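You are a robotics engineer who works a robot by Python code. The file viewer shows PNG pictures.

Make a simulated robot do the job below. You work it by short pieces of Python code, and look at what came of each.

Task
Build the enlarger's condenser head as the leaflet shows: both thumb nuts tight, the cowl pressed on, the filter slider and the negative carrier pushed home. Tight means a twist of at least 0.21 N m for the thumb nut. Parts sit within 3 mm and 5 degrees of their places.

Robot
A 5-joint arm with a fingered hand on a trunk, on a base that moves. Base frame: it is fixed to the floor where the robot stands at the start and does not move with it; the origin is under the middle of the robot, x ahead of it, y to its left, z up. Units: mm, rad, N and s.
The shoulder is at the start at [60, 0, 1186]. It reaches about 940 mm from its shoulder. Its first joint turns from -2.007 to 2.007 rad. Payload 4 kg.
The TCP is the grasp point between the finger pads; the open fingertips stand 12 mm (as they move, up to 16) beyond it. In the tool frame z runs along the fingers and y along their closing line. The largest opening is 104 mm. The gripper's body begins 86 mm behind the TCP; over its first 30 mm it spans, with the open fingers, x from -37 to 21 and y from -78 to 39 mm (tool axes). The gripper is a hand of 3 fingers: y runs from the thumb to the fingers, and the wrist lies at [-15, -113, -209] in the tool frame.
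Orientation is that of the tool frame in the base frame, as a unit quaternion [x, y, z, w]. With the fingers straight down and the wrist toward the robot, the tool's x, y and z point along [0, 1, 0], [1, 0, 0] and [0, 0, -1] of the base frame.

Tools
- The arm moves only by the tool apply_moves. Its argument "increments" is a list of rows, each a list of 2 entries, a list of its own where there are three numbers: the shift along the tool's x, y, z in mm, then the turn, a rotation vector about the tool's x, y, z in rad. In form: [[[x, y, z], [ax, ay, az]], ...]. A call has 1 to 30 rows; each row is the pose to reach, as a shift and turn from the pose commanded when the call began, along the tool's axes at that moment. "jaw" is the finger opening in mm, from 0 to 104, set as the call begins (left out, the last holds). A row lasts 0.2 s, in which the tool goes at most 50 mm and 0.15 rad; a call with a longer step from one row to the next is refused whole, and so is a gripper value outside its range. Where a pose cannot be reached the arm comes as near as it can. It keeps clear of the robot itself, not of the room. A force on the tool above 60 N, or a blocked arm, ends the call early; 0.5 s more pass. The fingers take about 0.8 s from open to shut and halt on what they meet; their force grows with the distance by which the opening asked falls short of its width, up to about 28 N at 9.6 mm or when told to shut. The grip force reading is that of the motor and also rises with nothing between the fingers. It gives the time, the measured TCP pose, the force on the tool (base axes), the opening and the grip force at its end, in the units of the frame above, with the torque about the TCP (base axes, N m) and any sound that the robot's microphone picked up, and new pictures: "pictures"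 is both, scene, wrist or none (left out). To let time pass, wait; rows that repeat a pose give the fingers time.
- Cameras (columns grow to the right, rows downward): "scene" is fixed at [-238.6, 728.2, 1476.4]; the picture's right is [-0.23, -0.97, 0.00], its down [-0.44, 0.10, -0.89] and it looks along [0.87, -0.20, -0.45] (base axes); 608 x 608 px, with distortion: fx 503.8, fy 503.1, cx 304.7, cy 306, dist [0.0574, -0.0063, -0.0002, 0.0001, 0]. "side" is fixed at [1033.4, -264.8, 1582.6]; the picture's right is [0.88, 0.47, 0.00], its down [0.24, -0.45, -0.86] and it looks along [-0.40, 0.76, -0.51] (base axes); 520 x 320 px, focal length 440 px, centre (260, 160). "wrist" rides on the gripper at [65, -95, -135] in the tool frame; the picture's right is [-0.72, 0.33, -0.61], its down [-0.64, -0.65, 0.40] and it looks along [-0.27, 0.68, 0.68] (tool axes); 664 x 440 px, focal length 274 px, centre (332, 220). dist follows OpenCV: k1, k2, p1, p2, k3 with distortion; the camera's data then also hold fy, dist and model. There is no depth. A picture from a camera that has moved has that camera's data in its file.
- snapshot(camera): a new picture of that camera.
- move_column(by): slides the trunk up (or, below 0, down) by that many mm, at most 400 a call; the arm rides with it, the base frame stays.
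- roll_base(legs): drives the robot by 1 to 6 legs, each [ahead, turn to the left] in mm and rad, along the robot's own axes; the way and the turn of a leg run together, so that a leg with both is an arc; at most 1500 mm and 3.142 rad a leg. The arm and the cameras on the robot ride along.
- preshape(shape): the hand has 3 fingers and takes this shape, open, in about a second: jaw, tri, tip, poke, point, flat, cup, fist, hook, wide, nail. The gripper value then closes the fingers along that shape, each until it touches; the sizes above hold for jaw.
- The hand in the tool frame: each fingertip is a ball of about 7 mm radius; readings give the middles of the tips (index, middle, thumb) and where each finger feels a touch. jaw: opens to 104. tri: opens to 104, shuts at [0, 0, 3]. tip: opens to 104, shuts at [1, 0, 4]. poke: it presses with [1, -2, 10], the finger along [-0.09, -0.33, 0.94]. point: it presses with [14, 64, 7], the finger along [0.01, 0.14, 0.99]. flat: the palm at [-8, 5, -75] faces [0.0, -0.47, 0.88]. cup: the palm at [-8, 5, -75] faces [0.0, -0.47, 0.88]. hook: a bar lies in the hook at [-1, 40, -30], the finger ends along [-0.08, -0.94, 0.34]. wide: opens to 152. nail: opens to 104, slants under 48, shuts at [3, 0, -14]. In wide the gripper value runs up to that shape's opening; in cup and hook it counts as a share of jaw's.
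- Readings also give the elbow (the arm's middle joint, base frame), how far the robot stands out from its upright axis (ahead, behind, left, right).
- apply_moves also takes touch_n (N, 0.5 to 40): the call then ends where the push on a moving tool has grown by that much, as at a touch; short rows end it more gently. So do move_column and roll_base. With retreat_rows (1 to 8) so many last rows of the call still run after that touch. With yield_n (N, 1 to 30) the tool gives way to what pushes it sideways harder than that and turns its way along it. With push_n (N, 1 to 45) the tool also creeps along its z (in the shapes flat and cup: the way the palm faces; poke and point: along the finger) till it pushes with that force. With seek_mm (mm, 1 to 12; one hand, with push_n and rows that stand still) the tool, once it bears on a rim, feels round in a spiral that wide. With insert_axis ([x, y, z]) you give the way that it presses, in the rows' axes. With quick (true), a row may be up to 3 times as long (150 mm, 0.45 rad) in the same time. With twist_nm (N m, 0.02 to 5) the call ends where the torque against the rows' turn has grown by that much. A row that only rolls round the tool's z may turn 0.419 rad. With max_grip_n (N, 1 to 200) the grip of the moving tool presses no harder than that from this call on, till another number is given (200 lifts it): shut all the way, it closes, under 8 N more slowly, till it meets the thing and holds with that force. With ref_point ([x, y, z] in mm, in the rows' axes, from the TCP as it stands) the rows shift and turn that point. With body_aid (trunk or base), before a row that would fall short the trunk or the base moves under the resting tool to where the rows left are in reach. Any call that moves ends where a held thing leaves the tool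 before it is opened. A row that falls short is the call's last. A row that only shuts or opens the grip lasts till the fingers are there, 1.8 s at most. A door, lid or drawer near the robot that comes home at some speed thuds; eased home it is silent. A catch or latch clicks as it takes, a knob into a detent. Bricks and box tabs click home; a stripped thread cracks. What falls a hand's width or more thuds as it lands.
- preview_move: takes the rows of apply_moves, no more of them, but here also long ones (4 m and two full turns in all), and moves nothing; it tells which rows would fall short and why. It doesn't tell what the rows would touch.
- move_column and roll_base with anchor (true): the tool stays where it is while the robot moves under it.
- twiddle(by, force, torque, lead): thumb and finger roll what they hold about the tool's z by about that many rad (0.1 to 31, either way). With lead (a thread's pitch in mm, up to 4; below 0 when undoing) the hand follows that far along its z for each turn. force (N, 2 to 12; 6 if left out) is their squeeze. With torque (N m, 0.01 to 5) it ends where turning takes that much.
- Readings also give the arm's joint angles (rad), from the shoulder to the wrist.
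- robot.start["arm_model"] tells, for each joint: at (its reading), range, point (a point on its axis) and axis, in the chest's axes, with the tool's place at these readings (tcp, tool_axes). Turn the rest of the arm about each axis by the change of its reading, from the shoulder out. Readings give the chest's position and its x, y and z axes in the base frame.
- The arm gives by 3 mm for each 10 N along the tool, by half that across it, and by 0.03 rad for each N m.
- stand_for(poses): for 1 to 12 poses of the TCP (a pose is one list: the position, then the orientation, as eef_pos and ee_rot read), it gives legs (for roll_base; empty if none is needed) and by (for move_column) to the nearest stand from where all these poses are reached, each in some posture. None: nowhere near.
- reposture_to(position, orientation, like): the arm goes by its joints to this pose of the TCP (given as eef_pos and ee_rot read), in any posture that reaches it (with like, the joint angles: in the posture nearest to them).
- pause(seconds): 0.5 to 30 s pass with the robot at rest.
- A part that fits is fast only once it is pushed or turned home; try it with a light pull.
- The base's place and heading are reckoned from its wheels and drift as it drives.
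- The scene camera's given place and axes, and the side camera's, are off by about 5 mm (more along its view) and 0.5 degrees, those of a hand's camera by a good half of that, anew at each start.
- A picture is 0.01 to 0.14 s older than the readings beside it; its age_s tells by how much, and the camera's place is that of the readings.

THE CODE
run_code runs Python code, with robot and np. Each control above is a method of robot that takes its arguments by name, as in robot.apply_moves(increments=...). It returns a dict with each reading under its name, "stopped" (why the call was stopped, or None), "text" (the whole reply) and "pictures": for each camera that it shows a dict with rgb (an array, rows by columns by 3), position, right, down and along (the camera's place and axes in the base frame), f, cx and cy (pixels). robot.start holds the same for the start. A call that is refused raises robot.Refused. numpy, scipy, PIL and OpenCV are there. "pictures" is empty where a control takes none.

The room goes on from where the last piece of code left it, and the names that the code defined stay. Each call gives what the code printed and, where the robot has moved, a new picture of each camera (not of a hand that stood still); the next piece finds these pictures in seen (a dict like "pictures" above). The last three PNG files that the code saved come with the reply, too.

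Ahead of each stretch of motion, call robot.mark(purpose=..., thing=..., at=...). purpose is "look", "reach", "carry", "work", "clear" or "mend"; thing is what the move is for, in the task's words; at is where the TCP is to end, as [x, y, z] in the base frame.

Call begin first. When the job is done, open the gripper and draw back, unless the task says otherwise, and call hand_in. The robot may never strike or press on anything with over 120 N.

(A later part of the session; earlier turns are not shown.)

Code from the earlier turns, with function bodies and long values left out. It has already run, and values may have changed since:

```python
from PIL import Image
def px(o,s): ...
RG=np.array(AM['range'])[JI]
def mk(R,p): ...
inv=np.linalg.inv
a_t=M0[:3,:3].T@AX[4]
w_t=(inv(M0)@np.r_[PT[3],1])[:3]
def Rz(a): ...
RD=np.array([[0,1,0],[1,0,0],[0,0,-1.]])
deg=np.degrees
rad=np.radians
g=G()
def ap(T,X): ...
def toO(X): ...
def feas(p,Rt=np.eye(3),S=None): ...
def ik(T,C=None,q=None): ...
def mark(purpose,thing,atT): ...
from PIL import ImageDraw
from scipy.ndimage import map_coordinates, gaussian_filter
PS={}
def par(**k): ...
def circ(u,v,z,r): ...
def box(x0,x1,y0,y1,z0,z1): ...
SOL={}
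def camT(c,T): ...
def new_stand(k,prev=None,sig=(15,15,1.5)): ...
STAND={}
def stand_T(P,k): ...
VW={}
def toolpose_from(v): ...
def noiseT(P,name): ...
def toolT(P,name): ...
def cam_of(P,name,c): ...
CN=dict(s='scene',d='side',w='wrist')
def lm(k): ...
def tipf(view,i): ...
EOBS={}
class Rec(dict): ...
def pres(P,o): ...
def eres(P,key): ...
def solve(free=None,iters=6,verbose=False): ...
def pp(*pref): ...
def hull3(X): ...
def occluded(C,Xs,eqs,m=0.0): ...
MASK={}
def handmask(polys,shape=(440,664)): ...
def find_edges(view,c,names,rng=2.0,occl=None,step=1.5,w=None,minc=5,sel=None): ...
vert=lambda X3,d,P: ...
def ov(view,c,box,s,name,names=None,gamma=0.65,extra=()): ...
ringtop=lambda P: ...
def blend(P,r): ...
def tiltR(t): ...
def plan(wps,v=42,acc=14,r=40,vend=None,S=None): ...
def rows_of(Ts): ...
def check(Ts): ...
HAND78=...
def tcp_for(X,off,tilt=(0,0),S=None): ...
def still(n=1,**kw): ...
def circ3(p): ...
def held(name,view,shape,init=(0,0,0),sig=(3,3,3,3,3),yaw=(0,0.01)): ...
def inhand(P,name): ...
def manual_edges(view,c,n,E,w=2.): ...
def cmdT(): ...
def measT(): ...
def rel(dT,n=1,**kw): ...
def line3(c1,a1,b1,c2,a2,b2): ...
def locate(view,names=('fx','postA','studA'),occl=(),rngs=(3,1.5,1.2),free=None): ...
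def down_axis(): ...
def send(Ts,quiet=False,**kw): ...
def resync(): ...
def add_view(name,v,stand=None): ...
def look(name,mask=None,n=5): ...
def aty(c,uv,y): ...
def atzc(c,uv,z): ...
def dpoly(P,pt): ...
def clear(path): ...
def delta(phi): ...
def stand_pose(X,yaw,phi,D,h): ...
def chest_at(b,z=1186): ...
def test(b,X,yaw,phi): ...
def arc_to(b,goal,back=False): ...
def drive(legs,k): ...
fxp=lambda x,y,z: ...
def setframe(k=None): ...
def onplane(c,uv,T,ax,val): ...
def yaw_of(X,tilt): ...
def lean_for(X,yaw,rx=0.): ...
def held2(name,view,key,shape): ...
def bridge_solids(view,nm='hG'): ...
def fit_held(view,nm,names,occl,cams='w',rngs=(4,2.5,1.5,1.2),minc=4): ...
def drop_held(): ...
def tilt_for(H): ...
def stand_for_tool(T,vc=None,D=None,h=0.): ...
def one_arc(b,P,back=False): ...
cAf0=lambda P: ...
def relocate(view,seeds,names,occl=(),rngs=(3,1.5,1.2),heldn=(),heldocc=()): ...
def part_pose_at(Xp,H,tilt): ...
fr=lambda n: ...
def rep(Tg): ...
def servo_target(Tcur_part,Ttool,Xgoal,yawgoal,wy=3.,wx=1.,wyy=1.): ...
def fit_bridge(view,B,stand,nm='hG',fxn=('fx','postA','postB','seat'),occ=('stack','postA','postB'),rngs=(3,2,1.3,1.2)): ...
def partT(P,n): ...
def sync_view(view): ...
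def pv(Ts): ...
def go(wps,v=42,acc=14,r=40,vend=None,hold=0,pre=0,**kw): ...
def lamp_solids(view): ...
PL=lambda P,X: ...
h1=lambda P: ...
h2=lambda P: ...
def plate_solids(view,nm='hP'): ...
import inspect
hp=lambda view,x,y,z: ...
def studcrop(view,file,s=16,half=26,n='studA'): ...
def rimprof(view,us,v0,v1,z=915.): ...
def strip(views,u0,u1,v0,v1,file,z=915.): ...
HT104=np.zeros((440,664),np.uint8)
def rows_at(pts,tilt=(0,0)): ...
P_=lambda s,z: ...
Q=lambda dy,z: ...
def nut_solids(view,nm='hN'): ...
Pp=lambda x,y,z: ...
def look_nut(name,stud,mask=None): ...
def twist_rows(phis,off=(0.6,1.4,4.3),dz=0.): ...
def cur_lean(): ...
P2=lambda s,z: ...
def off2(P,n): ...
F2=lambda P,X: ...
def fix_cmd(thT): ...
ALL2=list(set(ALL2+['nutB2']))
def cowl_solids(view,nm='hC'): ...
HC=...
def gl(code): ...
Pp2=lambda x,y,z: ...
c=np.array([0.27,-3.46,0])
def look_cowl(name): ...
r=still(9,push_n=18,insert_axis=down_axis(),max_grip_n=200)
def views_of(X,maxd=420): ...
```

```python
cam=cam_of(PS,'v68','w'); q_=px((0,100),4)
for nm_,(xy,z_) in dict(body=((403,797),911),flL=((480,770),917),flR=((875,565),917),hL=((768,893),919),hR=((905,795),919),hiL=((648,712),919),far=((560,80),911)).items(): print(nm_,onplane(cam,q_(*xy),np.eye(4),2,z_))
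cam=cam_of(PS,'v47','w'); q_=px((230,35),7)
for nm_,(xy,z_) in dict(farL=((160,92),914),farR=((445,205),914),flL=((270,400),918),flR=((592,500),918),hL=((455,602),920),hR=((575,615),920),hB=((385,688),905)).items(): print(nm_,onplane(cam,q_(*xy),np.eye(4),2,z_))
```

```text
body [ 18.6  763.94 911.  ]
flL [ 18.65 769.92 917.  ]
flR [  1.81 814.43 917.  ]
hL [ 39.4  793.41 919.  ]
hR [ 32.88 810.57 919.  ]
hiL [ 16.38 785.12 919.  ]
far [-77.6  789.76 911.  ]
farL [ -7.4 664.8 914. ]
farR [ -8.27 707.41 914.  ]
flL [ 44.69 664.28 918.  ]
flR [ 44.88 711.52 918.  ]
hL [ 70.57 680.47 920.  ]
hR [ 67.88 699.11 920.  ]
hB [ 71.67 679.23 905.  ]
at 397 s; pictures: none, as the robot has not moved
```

```python
par(Ku=(8.5,4),Kv=(790.5,4),Ka=(18.5,3),KL=(78,5),Kw=(28.3,2),Kb0=(0,1.0),Kb1=(6.3,2),Kft=(2.7,1),Kfw=(25,3),Kf0=(0,1),Kf1=(12,3),Khl=(28,3),Khw=(9.5,2),Kh0=(0,1),Kh1=(14,3))
par(Yu=(42,4),Yv=(688,3),Ya=(0.7,3),YL=(51,4),Yw=(22.5,2),Yb0=(0,1.0),Yb1=(8.5,2),Yft=(2.7,1),Yfw=(25,3),Yf0=(0,1),Yf1=(12,3),Yhl=(28,3),Yhw=(9.5,2),Yh0=(0,1),Yh1=(14,3))
SLB={'body':lambda P,n:box(-P[n+'L'],0,-P[n+'w'],P[n+'w'],P[n+'b0'],P[n+'b1']),
     'fl':lambda P,n:box(0,P[n+'ft'],-P[n+'fw'],P[n+'fw'],P[n+'f0'],P[n+'f1']),
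     'h':lambda P,n:box(P[n+'ft'],P[n+'hl'],-P[n+'hw'],P[n+'hw'],P[n+'h0'],P[n+'h1'])}
slT=lambda P,n:mk(Rz(rad(P[n+'a'])),[P[n+'u'],P[n+'v'],905.])
for n_ in 'KY':
    for k_ in SLB: SOL[n_+k_]=(lambda n,k:lambda P:ap(slT(P,n),SLB[k](P,n)))(n_,k_)
KS=['Kbody','Kfl','Kh']; YS=['Ybody','Yfl','Yh']
MASK['v45','w']=HT104
kv=['v68','v67','v3','v2','v45','v46','v47','v49','v50']; yv=['v3','v2','v45','v46','v47','v49','v50','v15','v14']
for vw in('v50',): locate(vw,names=('fiwin','cowl'),rngs=(2,1.3))
isK=lambda n:n[0] in 'KY' and '_' not in n
for rg in(4,3,2,1.5,1.2):
    for vw in kv:
        if vw in('v68',) and rg>2.5: continue
        find_edges(vw,'w',KS,rng=rg,minc=4,occl=KS)
    for vw in yv: find_edges(vw,'w',YS,rng=rg,minc=4,occl=YS)
    solve(iters=2,free=lambda n:isK(n) or (rg<2.5 and (n.startswith('nv68_') or n.startswith('nv67_'))))
pp('K'); pp('Y')
ov('v68','w',(0,100,250,345),4,'/tmp/a.png',KS,gamma=0.55)
ov('v47','w',(230,35,390,145),7,'/tmp/b.png',KS+YS,gamma=0.6)
ov('v3','w',(60,60,360,290),4,'/tmp/c.png',KS+YS,gamma=0.6)
```

```text
v50 {'fiwin': 90, 'cowl': 85} [np.float64(0.9), np.float64(-0.33), np.float64(-0.46), np.float64(0.0), np.float64(-0.05), np.float64(-0.04)]
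Ku=8.05(0.13)  Kv=791.88(0.08)  Ka=20.29(0.05)  KL=78.63(0.14)  Kw=28.65(0.04)  Kb0=-0.64(0.09)  Kb1=6.74(0.08)  Kft=2.33(0.12)  Kfw=22.46(0.24)  Kf0=2.99(0.49)  Kf1=8.84(0.47)  Khl=32.64(0.13)  Khw=10.13(0.06)  Kh0=0.71(0.11)  Kh1=11.26(0.24)
Yu=42.06(0.07)  Yv=687.52(0.03)  Ya=0.86(0.05)  YL=51.81(0.10)  Yw=22.99(0.03)  Yb0=1.17(0.15)  Yb1=8.03(0.08)  Yft=4.78(0.09)  Yfw=23.58(0.08)  Yf0=0.47(0.11)  Yf1=10.98(0.14)  Yhl=28.32(0.11)  Yhw=9.89(0.04)  Yh0=1.31(0.14)  Yh1=16.75(0.09)
at 397 s; pictures: a.png, b.png, c.png
```

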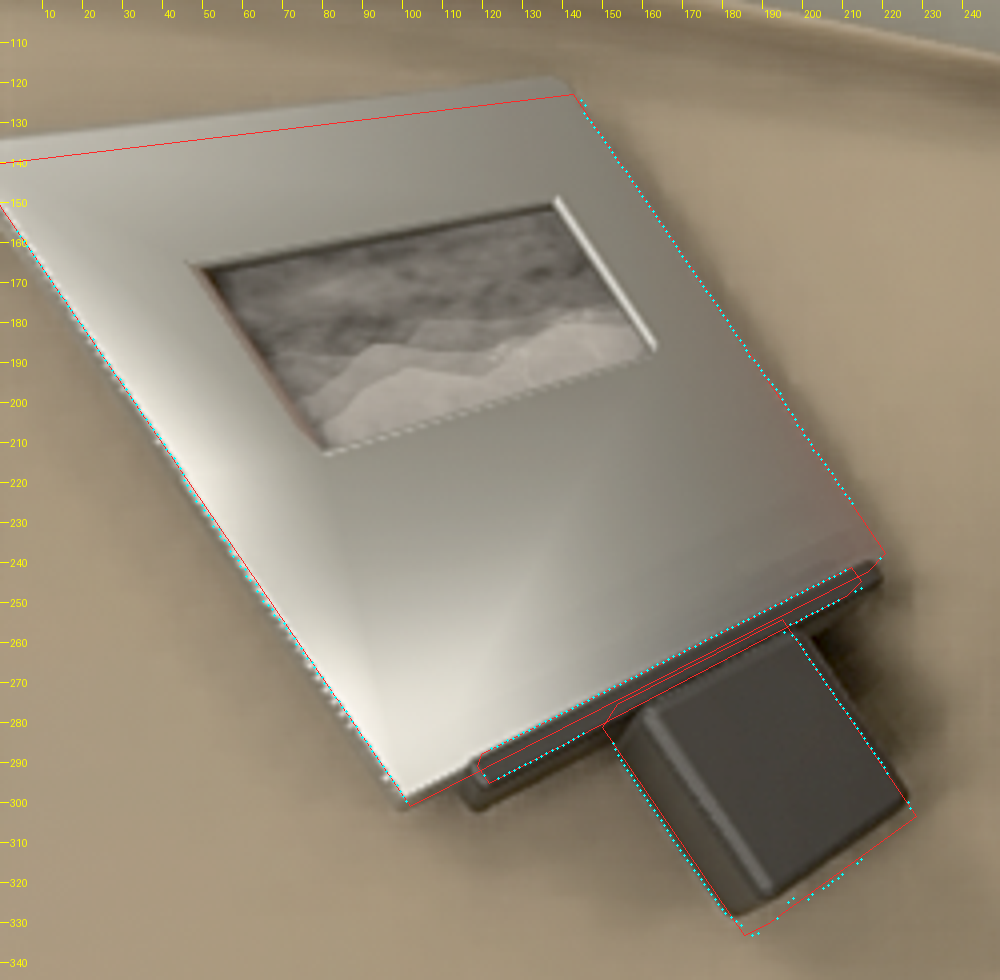

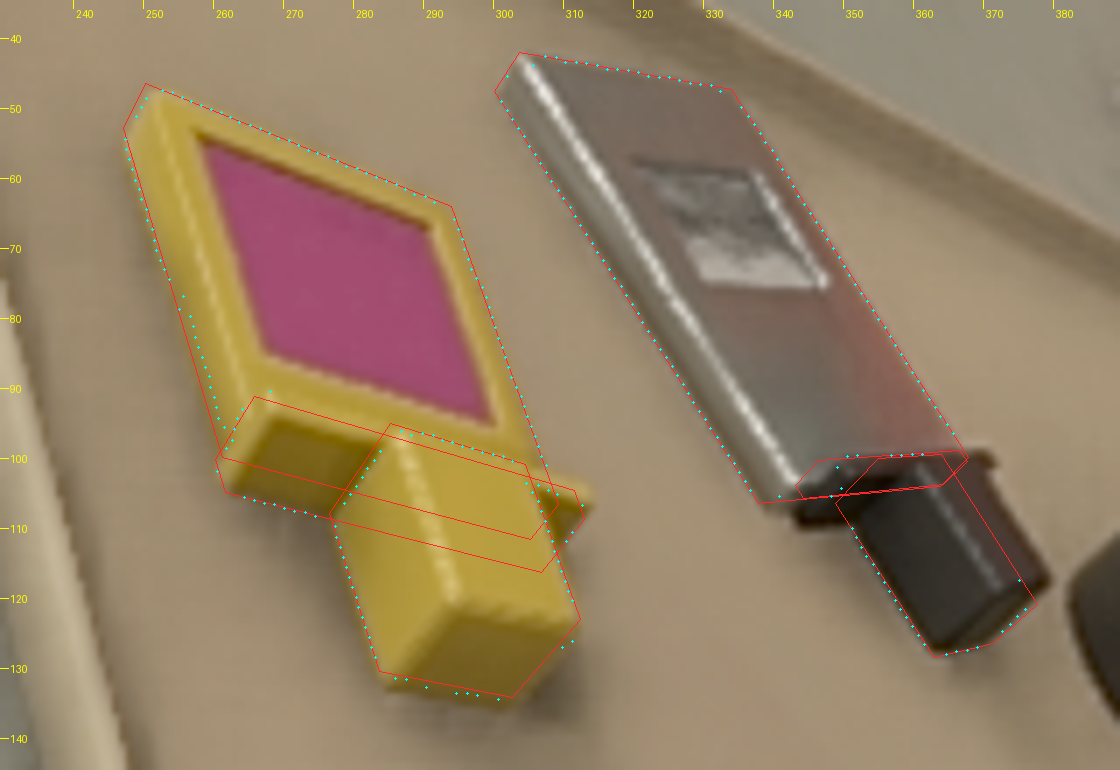

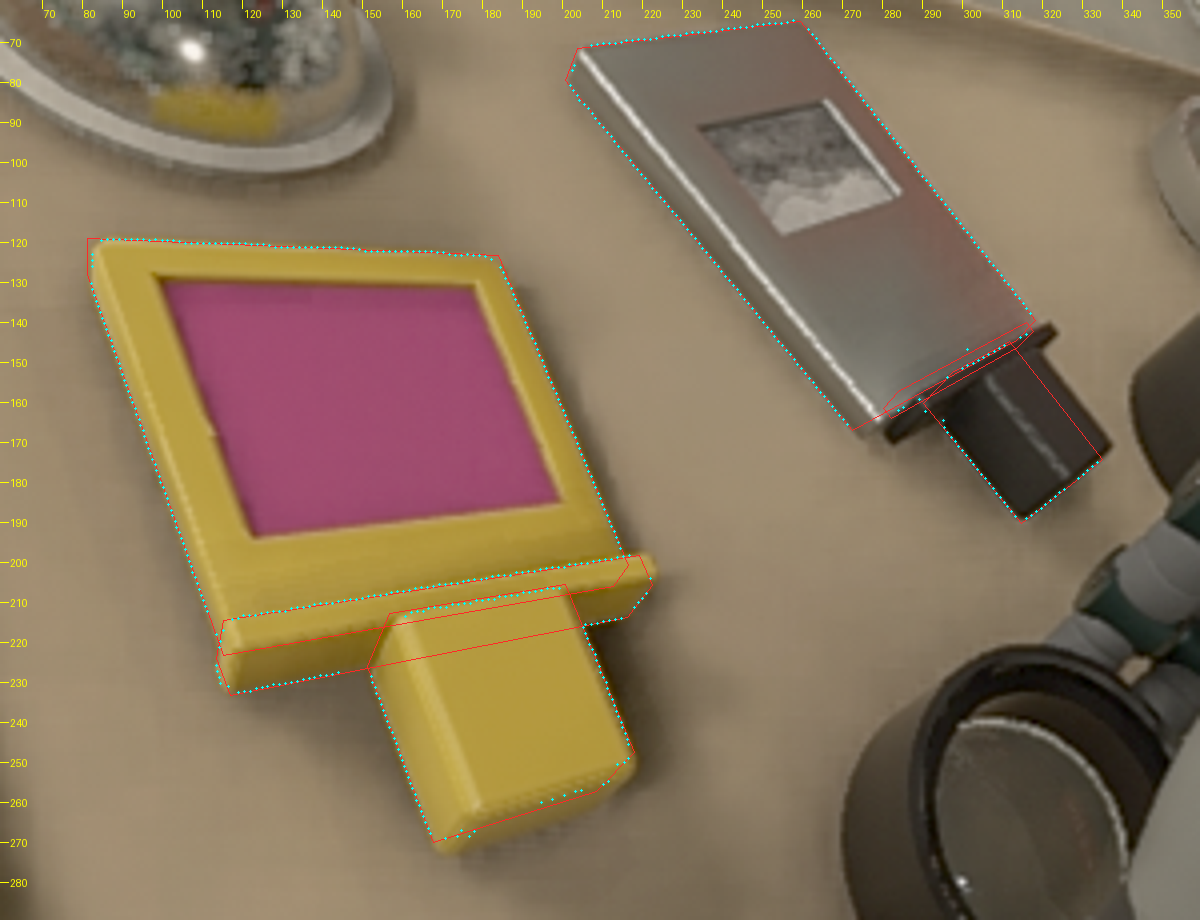

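```python
par(Ku=(9.6,2),Kv=(792.4,2),Ka=(20.3,2),KL=(80.6,2),Kw=(28.5,1),Kb0=(0,0.6),Kb1=(6.3,1),Kft=(4,0.6),Kfw=(24.5,1),Kf0=(0.4,0.6),Kf1=(11.5,1),Khl=(28.3,1),Khw=(9.9,0.5),Kh0=(0.8,0.6),Kh1=(16.3,1))
for i in range(6): PS[f'nv68_{i}']=0
locate('v67',names=('cowl',),rngs=(1.5,1.2))
for rg in(2,2,1.5,1.2):
    for vw in kv:
        if vw!='v68': find_edges(vw,'w',KS,rng=rg,minc=4,occl=KS)
        else:
            for n_ in KS: EOBS.pop((vw,'w',n_),None)
    solve(iters=2,free=lambda n:(n[0]=='K' and '_' not in n) or n.startswith('nv67_'))
for rg in(4,3,2,1.3):
    find_edges('v68','w',KS,rng=rg,minc=4,occl=KS); solve(iters=2,free=lambda n:n.startswith('nv68_'))
for rg in(1.5,1.2):
    for vw in kv: find_edges(vw,'w',KS,rng=rg,minc=4,occl=KS)
    solve(iters=2,free=lambda n:(n[0]=='K' and '_' not in n) or n.startswith('nv67_') or n.startswith('nv68_'))
pp('K'); print([round(PS[f'nv68_{i}'],2) for i in range(6)])
ov('v68','w',(0,100,250,345),4,'/tmp/a.png',KS,gamma=0.55)
ov('v47','w',(280,35,390,145),9,'/tmp/b.png',KS,gamma=0.6)
ov('v3','w',(190,55,350,200),6,'/tmp/c.png',KS,gamma=0.6)
```

```text
v67 {'cowl': 146} [np.float64(1.03), np.float64(-0.23), np.float64(-0.17), np.float64(-0.16), np.float64(0.24), np.float64(-0.1)]
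Ku=10.71(0.07)  Kv=792.75(0.07)  Ka=20.26(0.05)  KL=81.37(0.09)  Kw=28.59(0.03)  Kb0=-0.61(0.08)  Kb1=6.85(0.08)  Kft=3.98(0.06)  Kfw=24.27(0.10)  Kf0=0.73(0.24)  Kf1=12.44(0.20)  Khl=29.87(0.06)  Khw=9.99(0.04)  Kh0=0.67(0.11)  Kh1=16.18(0.10)
[np.float64(1.76), np.float64(0.58), np.float64(0.03), np.float64(-0.11), np.float64(-0.17), np.float64(0.11)]
at 397 s; pictures: a.png, b.png, c.png
```

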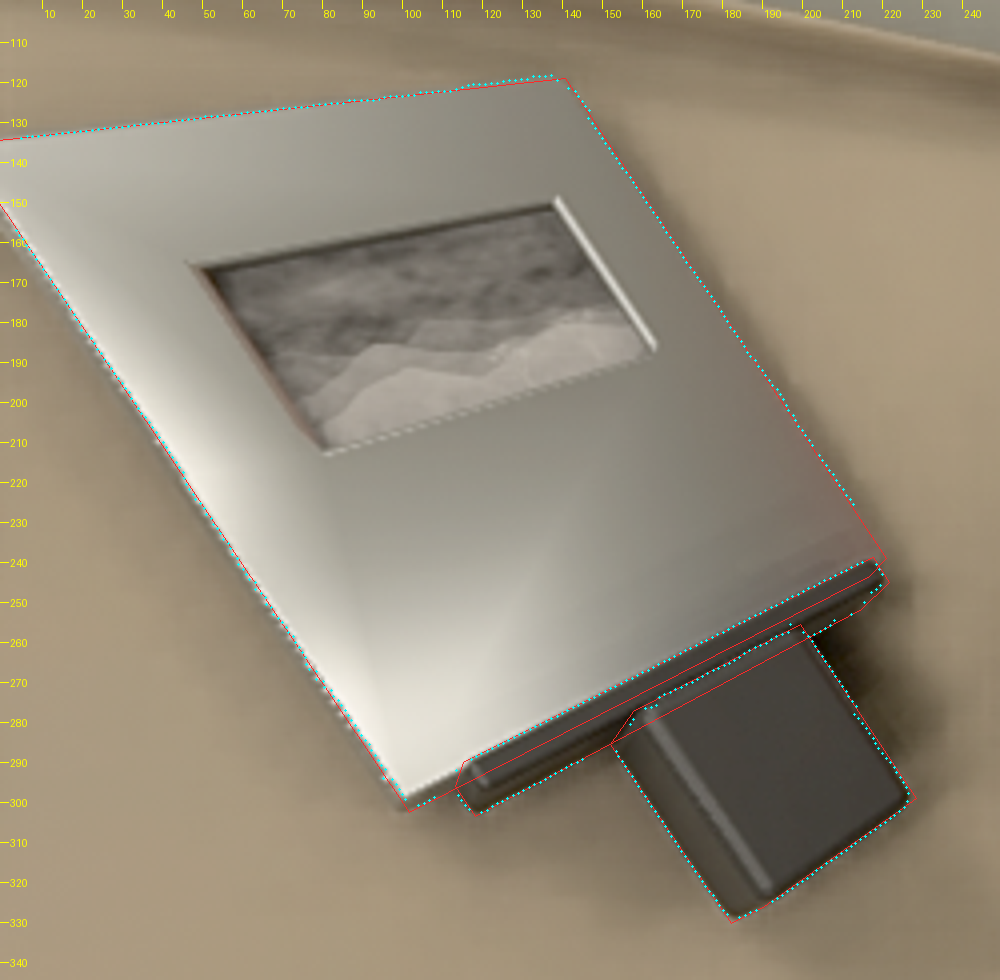

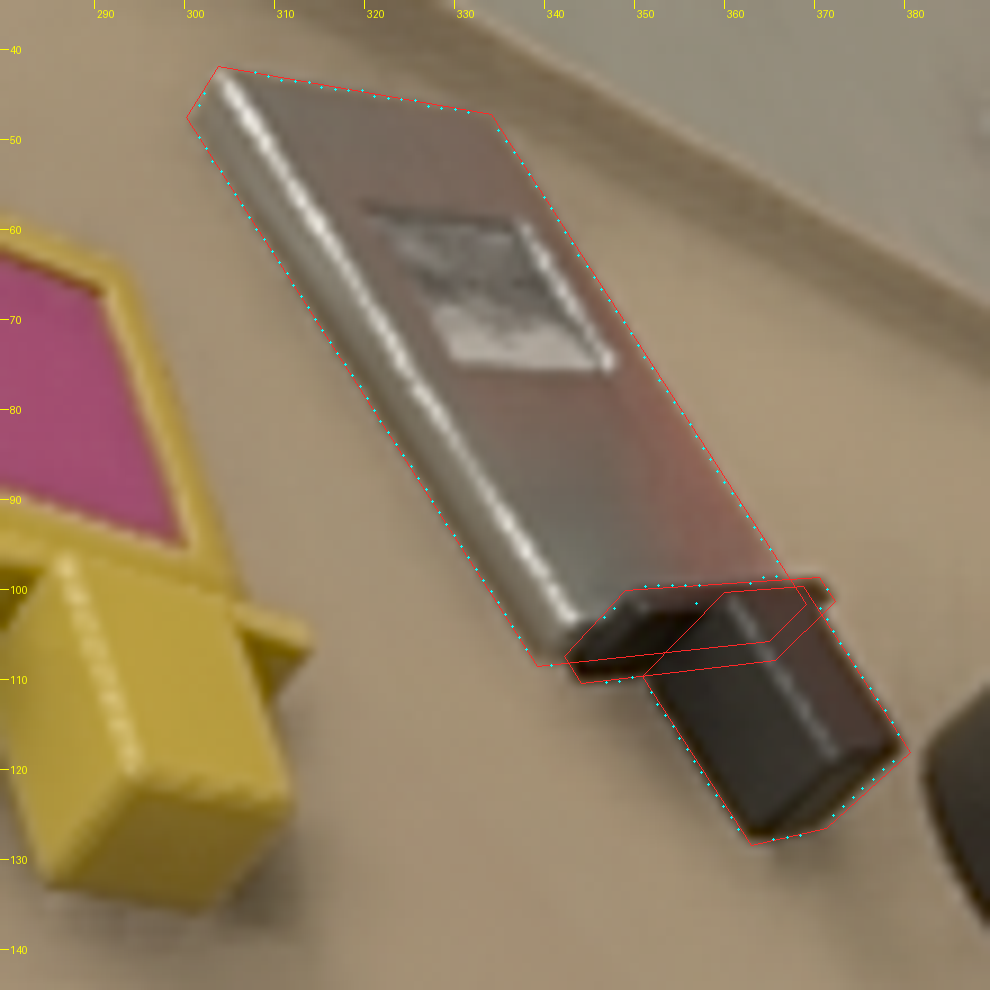

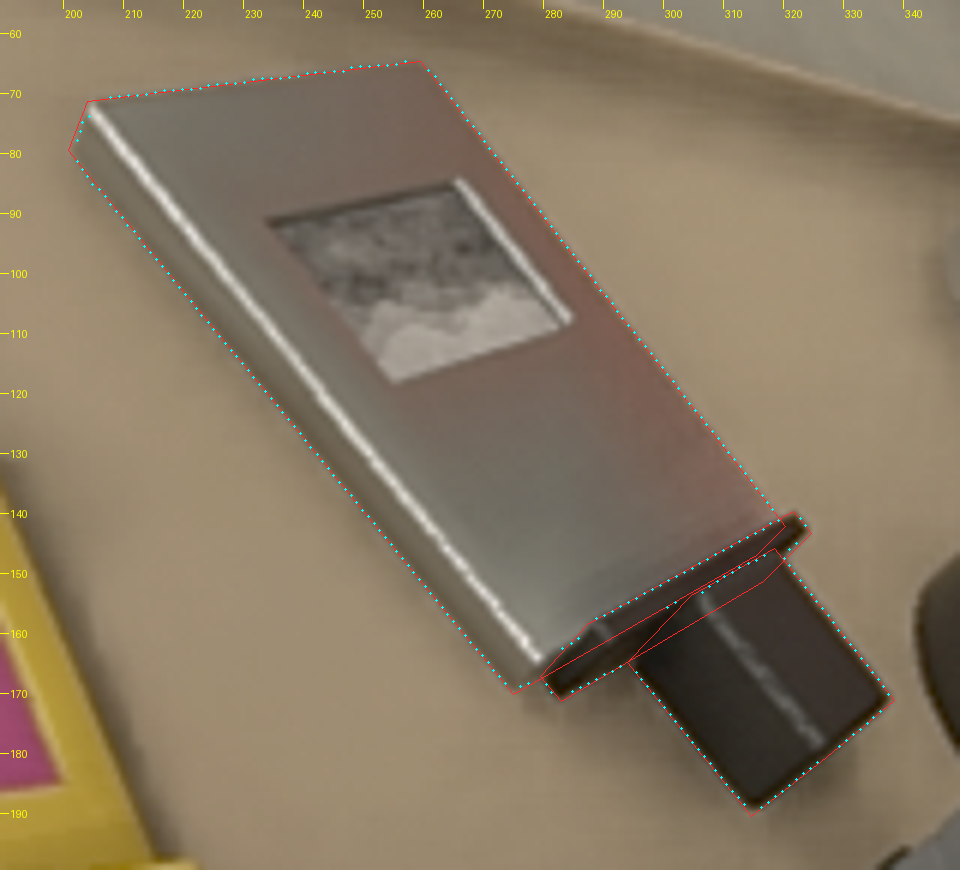

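```python
def rectify(view,c,Tf,x0,x1,z0,z1,s=8,gamma=0.5):
    cam=cam_of(PS,view,c); img=VW[view]['v'][CN[c]]['rgb'].astype(float)
    xs=np.arange(x0,x1,1/s); zs=np.arange(z1,z0,-1/s); XX,ZZ=np.meshgrid(xs,zs); Pn=ap(Tf,np.stack([XX.ravel(),0*XX.ravel(),ZZ.ravel()],1)); uv=cam.proj(Pn)-0.5
    a=np.stack([map_coordinates(img[...,k],[uv[:,1],uv[:,0]],order=3) for k in range(3)],-1).reshape(*XX.shape,3); a=np.clip(a,0,255); a=a/np.percentile(a,99.5)
    im=Image.fromarray((255*np.clip(a,0,1)**gamma).astype(np.uint8)); d=ImageDraw.Draw(im)
    for x_ in range(int(np.ceil(x0/10))*10,int(x1),10): d.line([((x_-x0)*s,0),((x_-x0)*s,8)],fill=(255,255,0)); d.text(((x_-x0)*s+2,8),str(x_),fill=(255,255,0))
    for z_ in range(int(np.ceil(z0/5))*5,int(z1),5): d.line([(0,(z1-z_)*s),(8,(z1-z_)*s)],fill=(255,255,0)); d.text((10,(z1-z_)*s-5),str(z_),fill=(255,255,0))
    dv=ap(Tf,[0,0,(z0+z1)/2])-cam.C; d.text((60,24),f'{view} {c} d={np.linalg.norm(dv):.0f} dir={np.round(dv/np.linalg.norm(dv),2).tolist()}',fill=(0,255,255)); return im
Tfx=mk(Rz(rad(PS['fxa'])),[PS['fxu'],PS['fxv'],0])@mk(np.eye(3),[0,-PS['fxw'],0])
L_=[x_ for x_ in views_of([587,830,934],650) if x_[3][1]>0.12]; 
for x_ in L_: print(x_)
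```

```text
(220, 'v22', [214.0, 343.0], [0.41, 0.21, -0.89])
(269, 'v44', [193.0, 349.0], [0.29, 0.18, -0.94])
(272, 'v42', [190.0, 349.0], [0.28, 0.18, -0.94])
(272, 'v43', [188.0, 347.0], [0.28, 0.18, -0.94])
(273, 'v20', [177.0, 343.0], [0.32, 0.16, -0.93])
(275, 'v21', [174.0, 336.0], [0.32, 0.16, -0.93])
(280, 'v19', [172.0, 336.0], [0.31, 0.16, -0.94])
(296, 'v71', [209.0, 358.0], [0.25, 0.14, -0.96])
(297, 'v41', [180.0, 346.0], [0.25, 0.17, -0.95])
(299, 'v70', [209.0, 356.0], [0.25, 0.13, -0.96])
(305, 'v54', [264.0, 387.0], [0.41, 0.15, -0.9])
(306, 'v18', [168.0, 339.0], [0.29, 0.14, -0.95])
(311, 'v53', [262.0, 385.0], [0.4, 0.15, -0.9])
(312, 'v52', [260.0, 386.0], [0.41, 0.15, -0.9])
(327, 'v51', [251.0, 386.0], [0.38, 0.13, -0.92])
(344, 'v16', [187.0, 375.0], [-0.03, 0.4, -0.92])
(347, 'v39', [202.0, 338.0], [-0.22, 0.29, -0.93])
(351, 'v13', [211.0, 337.0], [-0.07, 0.28, -0.96])
(397, 'v17', [253.0, 222.0], [0.28, 0.54, -0.8])
(405, 'v40', [285.0, 280.0], [0.33, 0.5, -0.8])
(445, 'v24', [543.0, 422.0], [0.76, 0.54, -0.37])
at 397 s; pictures: none, as the robot has not moved
```

```python
sel_=[('v16','w'),('v17','w'),('v39','w'),('v13','w'),('v22','w'),('v24','w'),('v45','d'),('v45','s')]
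ims=[rectify(a_,b_,Tfx,-48,48,918,950) for a_,b_ in sel_]
W=Image.new('RGB',(2*ims[0].width+5,4*(ims[0].height+4)))
for i,im in enumerate(ims): W.paste(im,((im.width+5)*(i%2),(im.height+4)*(i//2)))
W.save('/tmp/a.png')
pp('br')
```

```text
brassu=154.40(0.00)  brassv=897.60(0.00)  brassr=27.00(0.00)  brassh=21.00(0.00)  bru=178.37(0.00)  brv=772.95(0.00)  bra=1.11(0.00)  brw=28.85(0.00)  brl=75.13(0.00)  brz0=908.82(0.00)  brz1=915.28(0.00)  brb=32.50(0.00)  brz2=930.00(0.00)  brhr=7.88(0.00)  brassb=908.00(0.00)  brasst=927.00(0.00)
at 397 s; pictures: a.png
```

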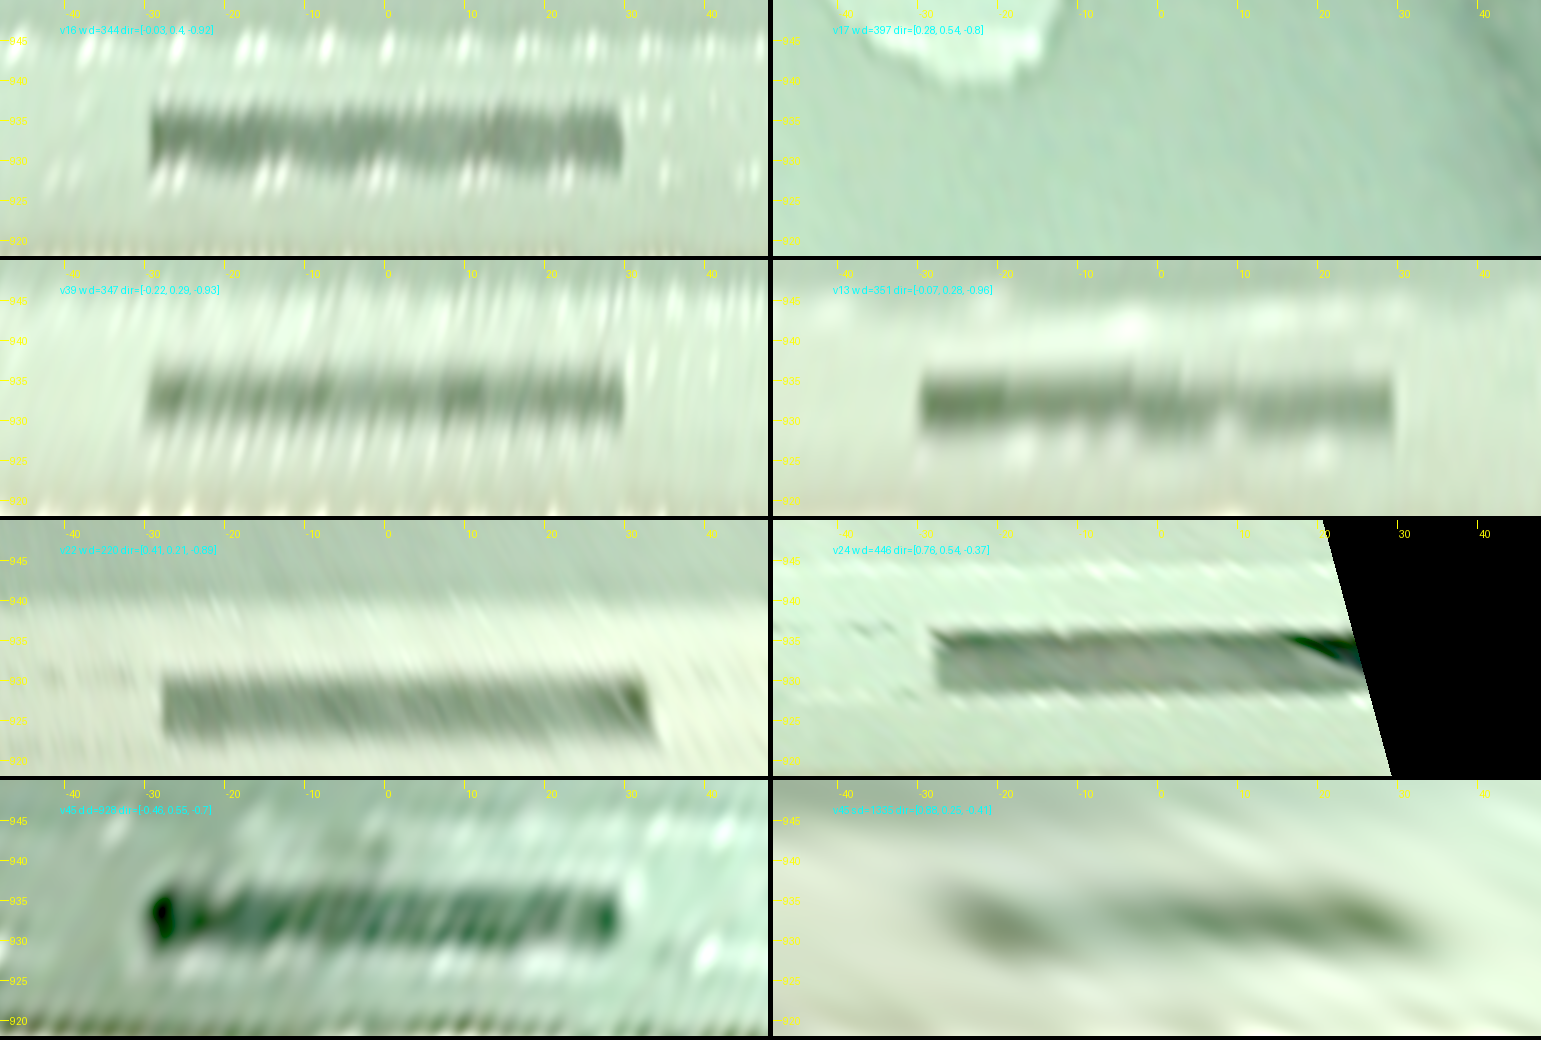

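```python
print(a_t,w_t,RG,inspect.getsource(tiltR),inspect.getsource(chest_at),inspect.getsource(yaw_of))
def toolR(yaw,rx,ry):
    R0=RD@tiltR(rad(np.array([rx,ry]))); y_=R0[:,1]; x_=R0[:,0]
    return Rz(rad(yaw)-(np.arctan2(x_[1],x_[0])-np.pi/2))@R0
def stand_opts(T,h,vs=298.):
    b_=stand_for_tool(T,vc=vs,h=rad(h)); S_=b_[:2]+60*np.array([np.cos(b_[2]),np.sin(b_[2])]); q_,e_=ik(inv(g.T_TO)@T,chest_at(b_),np.array([0.8,0.8,1.0,0,0.5])); return b_,np.hypot(*(T[:2,3]-S_)),q_,e_
for name_,X in(('carrier',[585,723,940]),('filter',[586,773,1020])):
  for rx in(0,4,-4,-7):
    for ry in(18,22,26,30,38,45):
        T=mk(toolR(-1.5,rx,ry),X); b_,D_,q_,e_=stand_opts(T,85); print(name_,rx,ry,'base',np.round(b_[:2]),'D',round(D_),'q',np.round(q_,2).tolist(),'e',round(e_,1),'y_z',round(T[2,1],3))
```

```text
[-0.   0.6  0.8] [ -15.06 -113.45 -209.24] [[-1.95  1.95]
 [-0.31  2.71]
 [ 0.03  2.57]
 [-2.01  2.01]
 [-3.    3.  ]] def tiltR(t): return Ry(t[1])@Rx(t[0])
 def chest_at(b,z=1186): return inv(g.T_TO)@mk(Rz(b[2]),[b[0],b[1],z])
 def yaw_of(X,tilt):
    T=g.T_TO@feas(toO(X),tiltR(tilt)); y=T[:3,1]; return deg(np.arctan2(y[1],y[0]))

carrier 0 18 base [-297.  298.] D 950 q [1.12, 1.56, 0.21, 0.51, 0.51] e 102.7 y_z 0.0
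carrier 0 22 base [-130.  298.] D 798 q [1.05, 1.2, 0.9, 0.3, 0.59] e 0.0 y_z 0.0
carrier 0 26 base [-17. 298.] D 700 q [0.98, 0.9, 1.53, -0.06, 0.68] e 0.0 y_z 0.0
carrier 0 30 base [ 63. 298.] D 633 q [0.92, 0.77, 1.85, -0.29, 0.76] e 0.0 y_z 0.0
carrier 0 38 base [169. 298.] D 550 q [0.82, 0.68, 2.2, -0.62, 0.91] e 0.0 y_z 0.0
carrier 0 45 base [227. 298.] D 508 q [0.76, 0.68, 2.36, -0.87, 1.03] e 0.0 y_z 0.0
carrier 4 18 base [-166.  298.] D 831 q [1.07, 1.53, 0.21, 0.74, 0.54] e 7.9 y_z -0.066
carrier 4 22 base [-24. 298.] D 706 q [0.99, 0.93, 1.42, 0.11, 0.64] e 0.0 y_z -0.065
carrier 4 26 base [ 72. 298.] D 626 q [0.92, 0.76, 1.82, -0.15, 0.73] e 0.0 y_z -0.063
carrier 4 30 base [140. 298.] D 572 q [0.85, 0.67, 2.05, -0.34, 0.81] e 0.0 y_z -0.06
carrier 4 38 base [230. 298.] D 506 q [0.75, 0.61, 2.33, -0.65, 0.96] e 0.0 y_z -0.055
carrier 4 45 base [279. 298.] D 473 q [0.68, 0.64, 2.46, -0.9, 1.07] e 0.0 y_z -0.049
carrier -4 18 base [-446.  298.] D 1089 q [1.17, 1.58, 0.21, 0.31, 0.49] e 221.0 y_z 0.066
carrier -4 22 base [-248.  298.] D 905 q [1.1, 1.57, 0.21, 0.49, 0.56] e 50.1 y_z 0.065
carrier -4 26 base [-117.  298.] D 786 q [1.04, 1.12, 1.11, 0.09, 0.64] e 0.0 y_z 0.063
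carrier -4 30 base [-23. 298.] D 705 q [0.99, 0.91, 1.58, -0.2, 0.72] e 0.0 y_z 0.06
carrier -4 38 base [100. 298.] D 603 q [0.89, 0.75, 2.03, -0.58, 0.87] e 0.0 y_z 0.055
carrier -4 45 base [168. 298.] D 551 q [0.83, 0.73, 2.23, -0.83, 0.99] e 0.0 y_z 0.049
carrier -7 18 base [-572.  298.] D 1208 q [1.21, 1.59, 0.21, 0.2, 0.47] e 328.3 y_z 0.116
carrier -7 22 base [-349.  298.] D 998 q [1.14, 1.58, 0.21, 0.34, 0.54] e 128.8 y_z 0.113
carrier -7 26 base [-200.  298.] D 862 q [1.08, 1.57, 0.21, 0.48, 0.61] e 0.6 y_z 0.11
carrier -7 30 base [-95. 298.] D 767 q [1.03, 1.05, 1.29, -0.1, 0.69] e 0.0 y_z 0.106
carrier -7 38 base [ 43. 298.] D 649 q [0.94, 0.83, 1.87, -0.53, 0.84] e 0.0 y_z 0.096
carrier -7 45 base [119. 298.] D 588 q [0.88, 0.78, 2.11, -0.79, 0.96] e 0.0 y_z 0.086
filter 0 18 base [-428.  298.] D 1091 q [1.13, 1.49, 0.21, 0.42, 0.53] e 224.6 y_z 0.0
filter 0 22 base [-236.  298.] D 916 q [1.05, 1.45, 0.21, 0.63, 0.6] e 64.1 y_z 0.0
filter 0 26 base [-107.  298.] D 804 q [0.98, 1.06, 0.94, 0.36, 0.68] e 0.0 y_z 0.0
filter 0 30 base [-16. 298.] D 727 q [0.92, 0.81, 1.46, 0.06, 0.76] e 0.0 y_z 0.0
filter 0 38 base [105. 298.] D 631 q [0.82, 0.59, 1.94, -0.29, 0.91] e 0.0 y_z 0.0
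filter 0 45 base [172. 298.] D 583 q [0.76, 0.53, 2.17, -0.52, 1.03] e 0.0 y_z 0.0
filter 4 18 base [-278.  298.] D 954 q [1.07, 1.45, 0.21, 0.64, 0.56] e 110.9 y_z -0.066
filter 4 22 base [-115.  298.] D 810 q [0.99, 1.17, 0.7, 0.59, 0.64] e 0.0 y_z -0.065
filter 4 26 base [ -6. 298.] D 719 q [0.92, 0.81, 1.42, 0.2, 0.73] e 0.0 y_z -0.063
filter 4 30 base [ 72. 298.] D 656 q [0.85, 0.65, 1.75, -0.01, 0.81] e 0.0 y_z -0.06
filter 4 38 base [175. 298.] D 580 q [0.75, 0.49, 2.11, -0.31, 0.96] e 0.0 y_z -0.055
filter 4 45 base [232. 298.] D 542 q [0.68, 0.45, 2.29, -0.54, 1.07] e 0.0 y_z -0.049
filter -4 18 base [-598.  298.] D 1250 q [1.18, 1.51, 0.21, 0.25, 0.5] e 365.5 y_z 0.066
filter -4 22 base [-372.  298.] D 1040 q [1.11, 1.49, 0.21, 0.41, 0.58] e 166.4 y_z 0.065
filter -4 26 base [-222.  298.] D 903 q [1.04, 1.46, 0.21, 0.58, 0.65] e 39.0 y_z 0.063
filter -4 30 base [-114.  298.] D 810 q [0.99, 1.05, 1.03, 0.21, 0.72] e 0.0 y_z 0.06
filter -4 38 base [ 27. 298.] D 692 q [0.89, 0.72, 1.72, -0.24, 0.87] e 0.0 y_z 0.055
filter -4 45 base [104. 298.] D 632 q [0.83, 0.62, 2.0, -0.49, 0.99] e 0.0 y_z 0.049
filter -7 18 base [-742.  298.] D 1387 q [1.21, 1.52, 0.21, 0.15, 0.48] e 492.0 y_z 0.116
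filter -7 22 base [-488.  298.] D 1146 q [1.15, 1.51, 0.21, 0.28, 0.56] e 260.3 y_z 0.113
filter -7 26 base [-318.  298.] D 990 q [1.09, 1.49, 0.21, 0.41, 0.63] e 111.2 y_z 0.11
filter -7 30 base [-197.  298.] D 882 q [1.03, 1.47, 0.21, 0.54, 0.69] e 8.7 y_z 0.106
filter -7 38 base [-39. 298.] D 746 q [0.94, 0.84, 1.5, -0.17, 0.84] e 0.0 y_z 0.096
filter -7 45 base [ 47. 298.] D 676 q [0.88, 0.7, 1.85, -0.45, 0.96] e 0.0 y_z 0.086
at 397 s; pictures: none, as the robot has not moved
```

```python
TK=slT(PS,'K'); tlK=rad(np.array([3.,23.]))
Xg=ap(TK,[20.4,0,15.6]); Tg=g.T_TO@feas(toO(Xg),tiltR(tlK)); print(Xg,'x yaw',deg(np.arctan2(-Tg[1,0],-Tg[0,0])),'carrier',PS['Ka'],ik(feas(toO(Xg),tiltR(tlK))))
# floor check: base outline at possible left stands in the fixed cameras and a wide wrist view
def ring(u,v,z=0,r=296): return circ(u,v,z,r)
ex_=[ring(-120,298),ring(-120,298,300),ring(200,200)]
ov('v45','w',(0,0,332,440),2.4,'/tmp/a.png',[],extra=[e_[((e_-cam_of(PS,'v45','w').C)@cam_of(PS,'v45','w').R[2])>50] for e_ in ex_[:2]])
ov('v17','d',(0,0,260,320),3.3,'/tmp/b.png',[],extra=ex_[:2])
ov('v1','w',(0,0,664,440),1.8,'/tmp/c.png',[],extra=[e_[((e_-cam_of(PS,'v1','w').C)@cam_of(PS,'v1','w').R[2])>50] for e_ in ex_[:2]])
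print({k:np.round(v_[:2]).tolist() for k,v_ in STAND.items()})
```

```text
[ 29.85 799.81 920.6 ] x yaw 13.257458750503266 carrier 20.258572561606936 (array([-1.48,  0.88,  1.61, -0.05,  0.65]), np.float64(0.20288848706800475))
{0: [0.0, 0.0], 1: [346.0, 290.0], 2: [886.0, 550.0], 3: [351.0, 302.0], 4: [351.0, 302.0], 5: [979.0, 715.0], 6: [425.0, 296.0], 7: [461.0, 309.0]}
at 397 s; pictures: a.png, b.png, c.png
```

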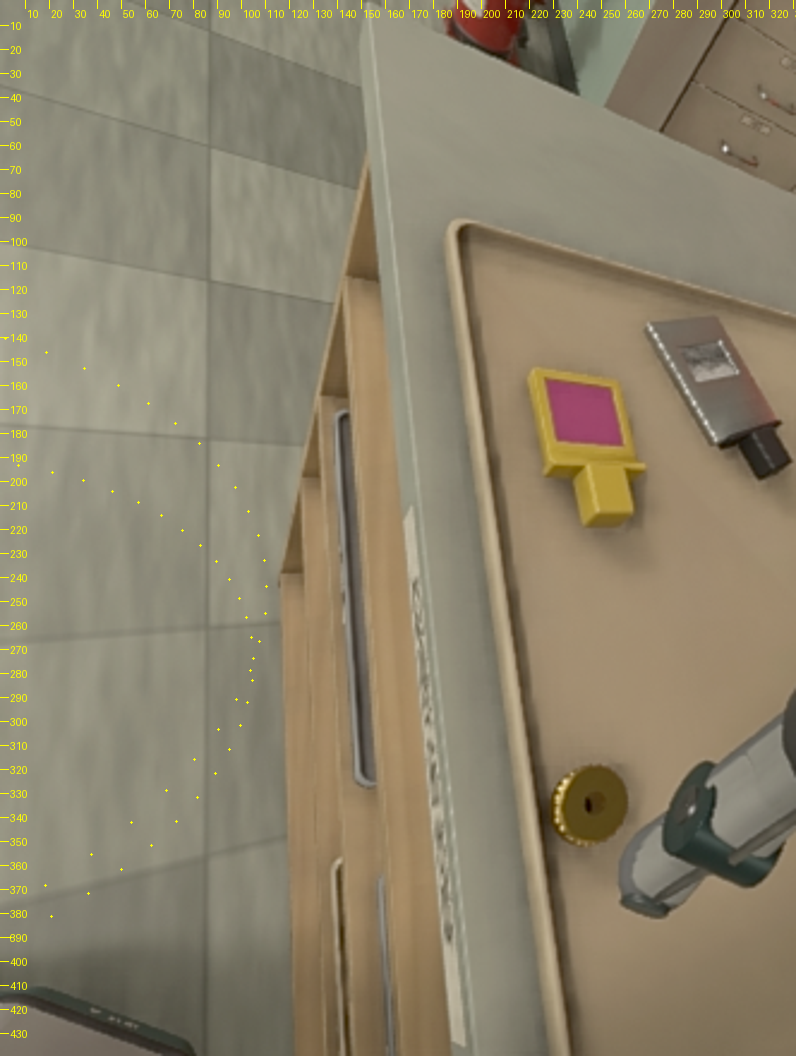

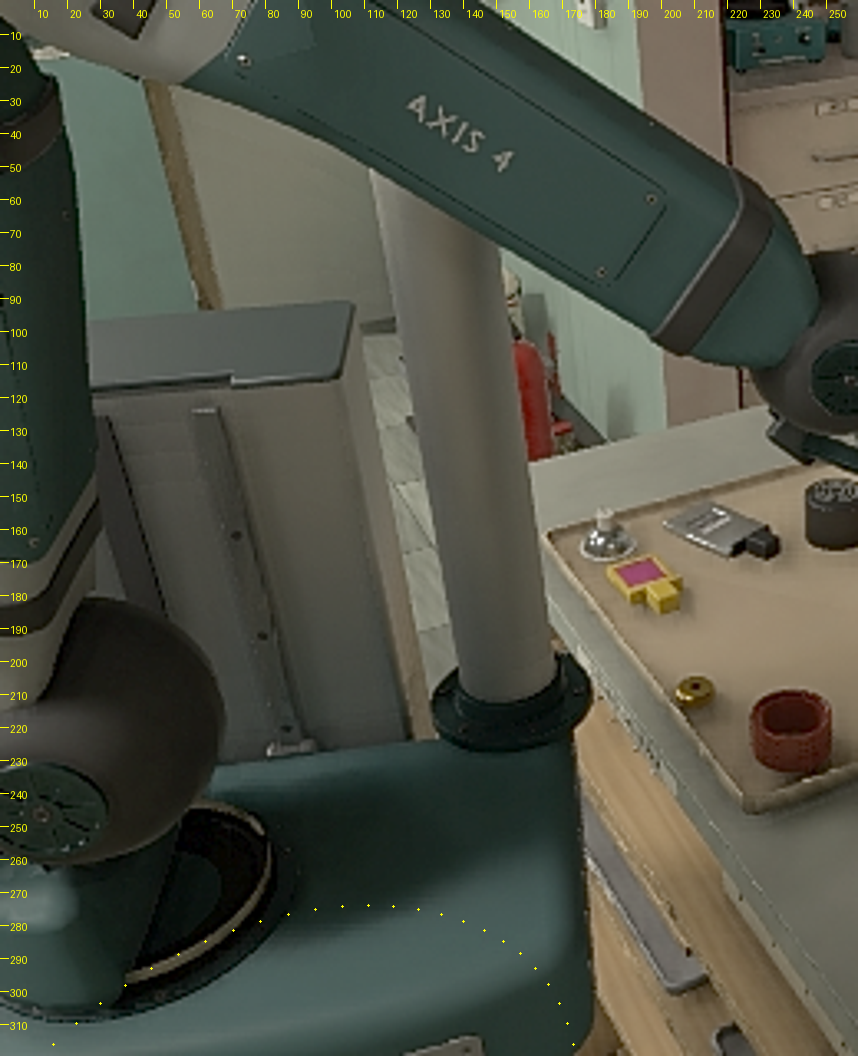

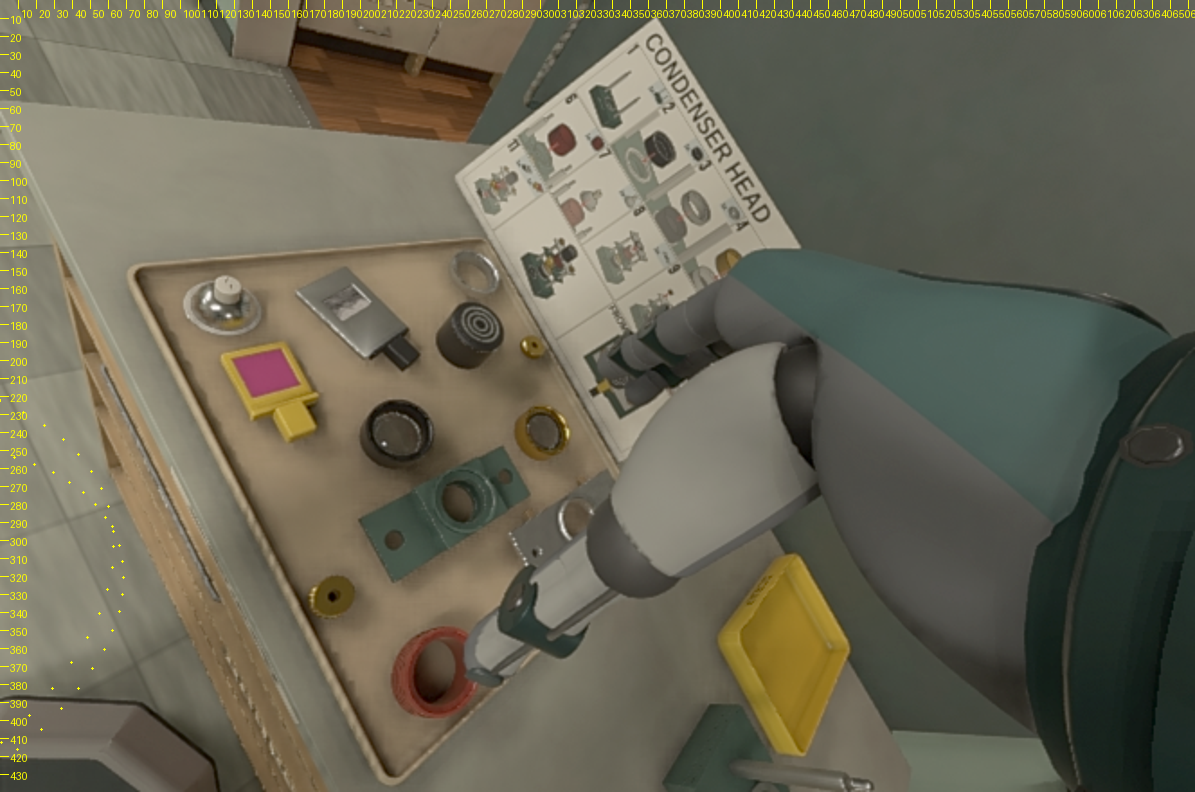

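```python
p=cmdT(); mark('clear','cowl',[p[0],p[1],1150])
Ts,tl=plan([[p[0],p[1],1156,0,0],[p[0]-70,p[1]-8,1160,0,rad(3)]],r=25,vend=22)
Ts=rows_at([p+[0,0,2.5],p+[0,0,5]])+Ts[1:]; print(pv(Ts)); r=send(Ts,jaw=76); g.tilt=tl; resync()
Xg=ap(TK,[19.9,0,15.6]); mark('reach','negative carrier',Xg)
go([[380,840,1130,*(tlK*0.5)],[Xg[0]+15,Xg[1]+4,1010,*tlK],[Xg[0],Xg[1],Xg[2]+26,*tlK]],r=45,vend=6,jaw=36); print(g.r['fingertips'])
drop_held(); v=look('v72',None)
ov('v72','w',(130,130,460,400),3.4,'/tmp/a.png',KS,extra=[ap(toolT(PS,'v72'),np.array(g.r['fingertips']))])
ov('v72','d',(335,160,475,320),6.5,'/tmp/b.png',['Pwing2','fx2'])
ov('v72','s',(205,360,295,470),9,'/tmp/c.png',KS,extra=[ap(toolT(PS,'v72'),np.array(g.r['fingertips']))])
```

```text
every row is in reach
t 398.9 TCP(T) [ 517.07  867.47 1150.4 ] yaw 83.8 z [-0.05, 0.006, -0.999] F [-0.5, -0.2, 0.5] M [0.02, -0.02, -0.03] w 74.4 gf 0.0 stop None
    joints allow a turn about the tool's z of : [0.0, 0.0]
    err [-0.57 -0.5   9.58] [-0.0002, -0.0018, -0.0045] rows 6
t 403.3 TCP(T) [ 30.9  796.16 946.2 ] yaw 104.8 z [-0.367, -0.144, -0.919] F [-0.4, -0.1, 0.9] M [-0.01, 0.01, -0.01] w 36.0 gf 0.1 stop None
    joints allow a turn about the tool's z of : [0.0, 0.0]
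    err [-0.78 -3.72  0.3 ] [0.0019, -0.0002, -0.002] rows 17
[[9.6, 24.8, 4.5], [-9.7, 25.6, 3.3], [-1.2, -26.8, 2.8]]
at 403 s; pictures: scene, wrist, side, a.png, b.png, c.png
```

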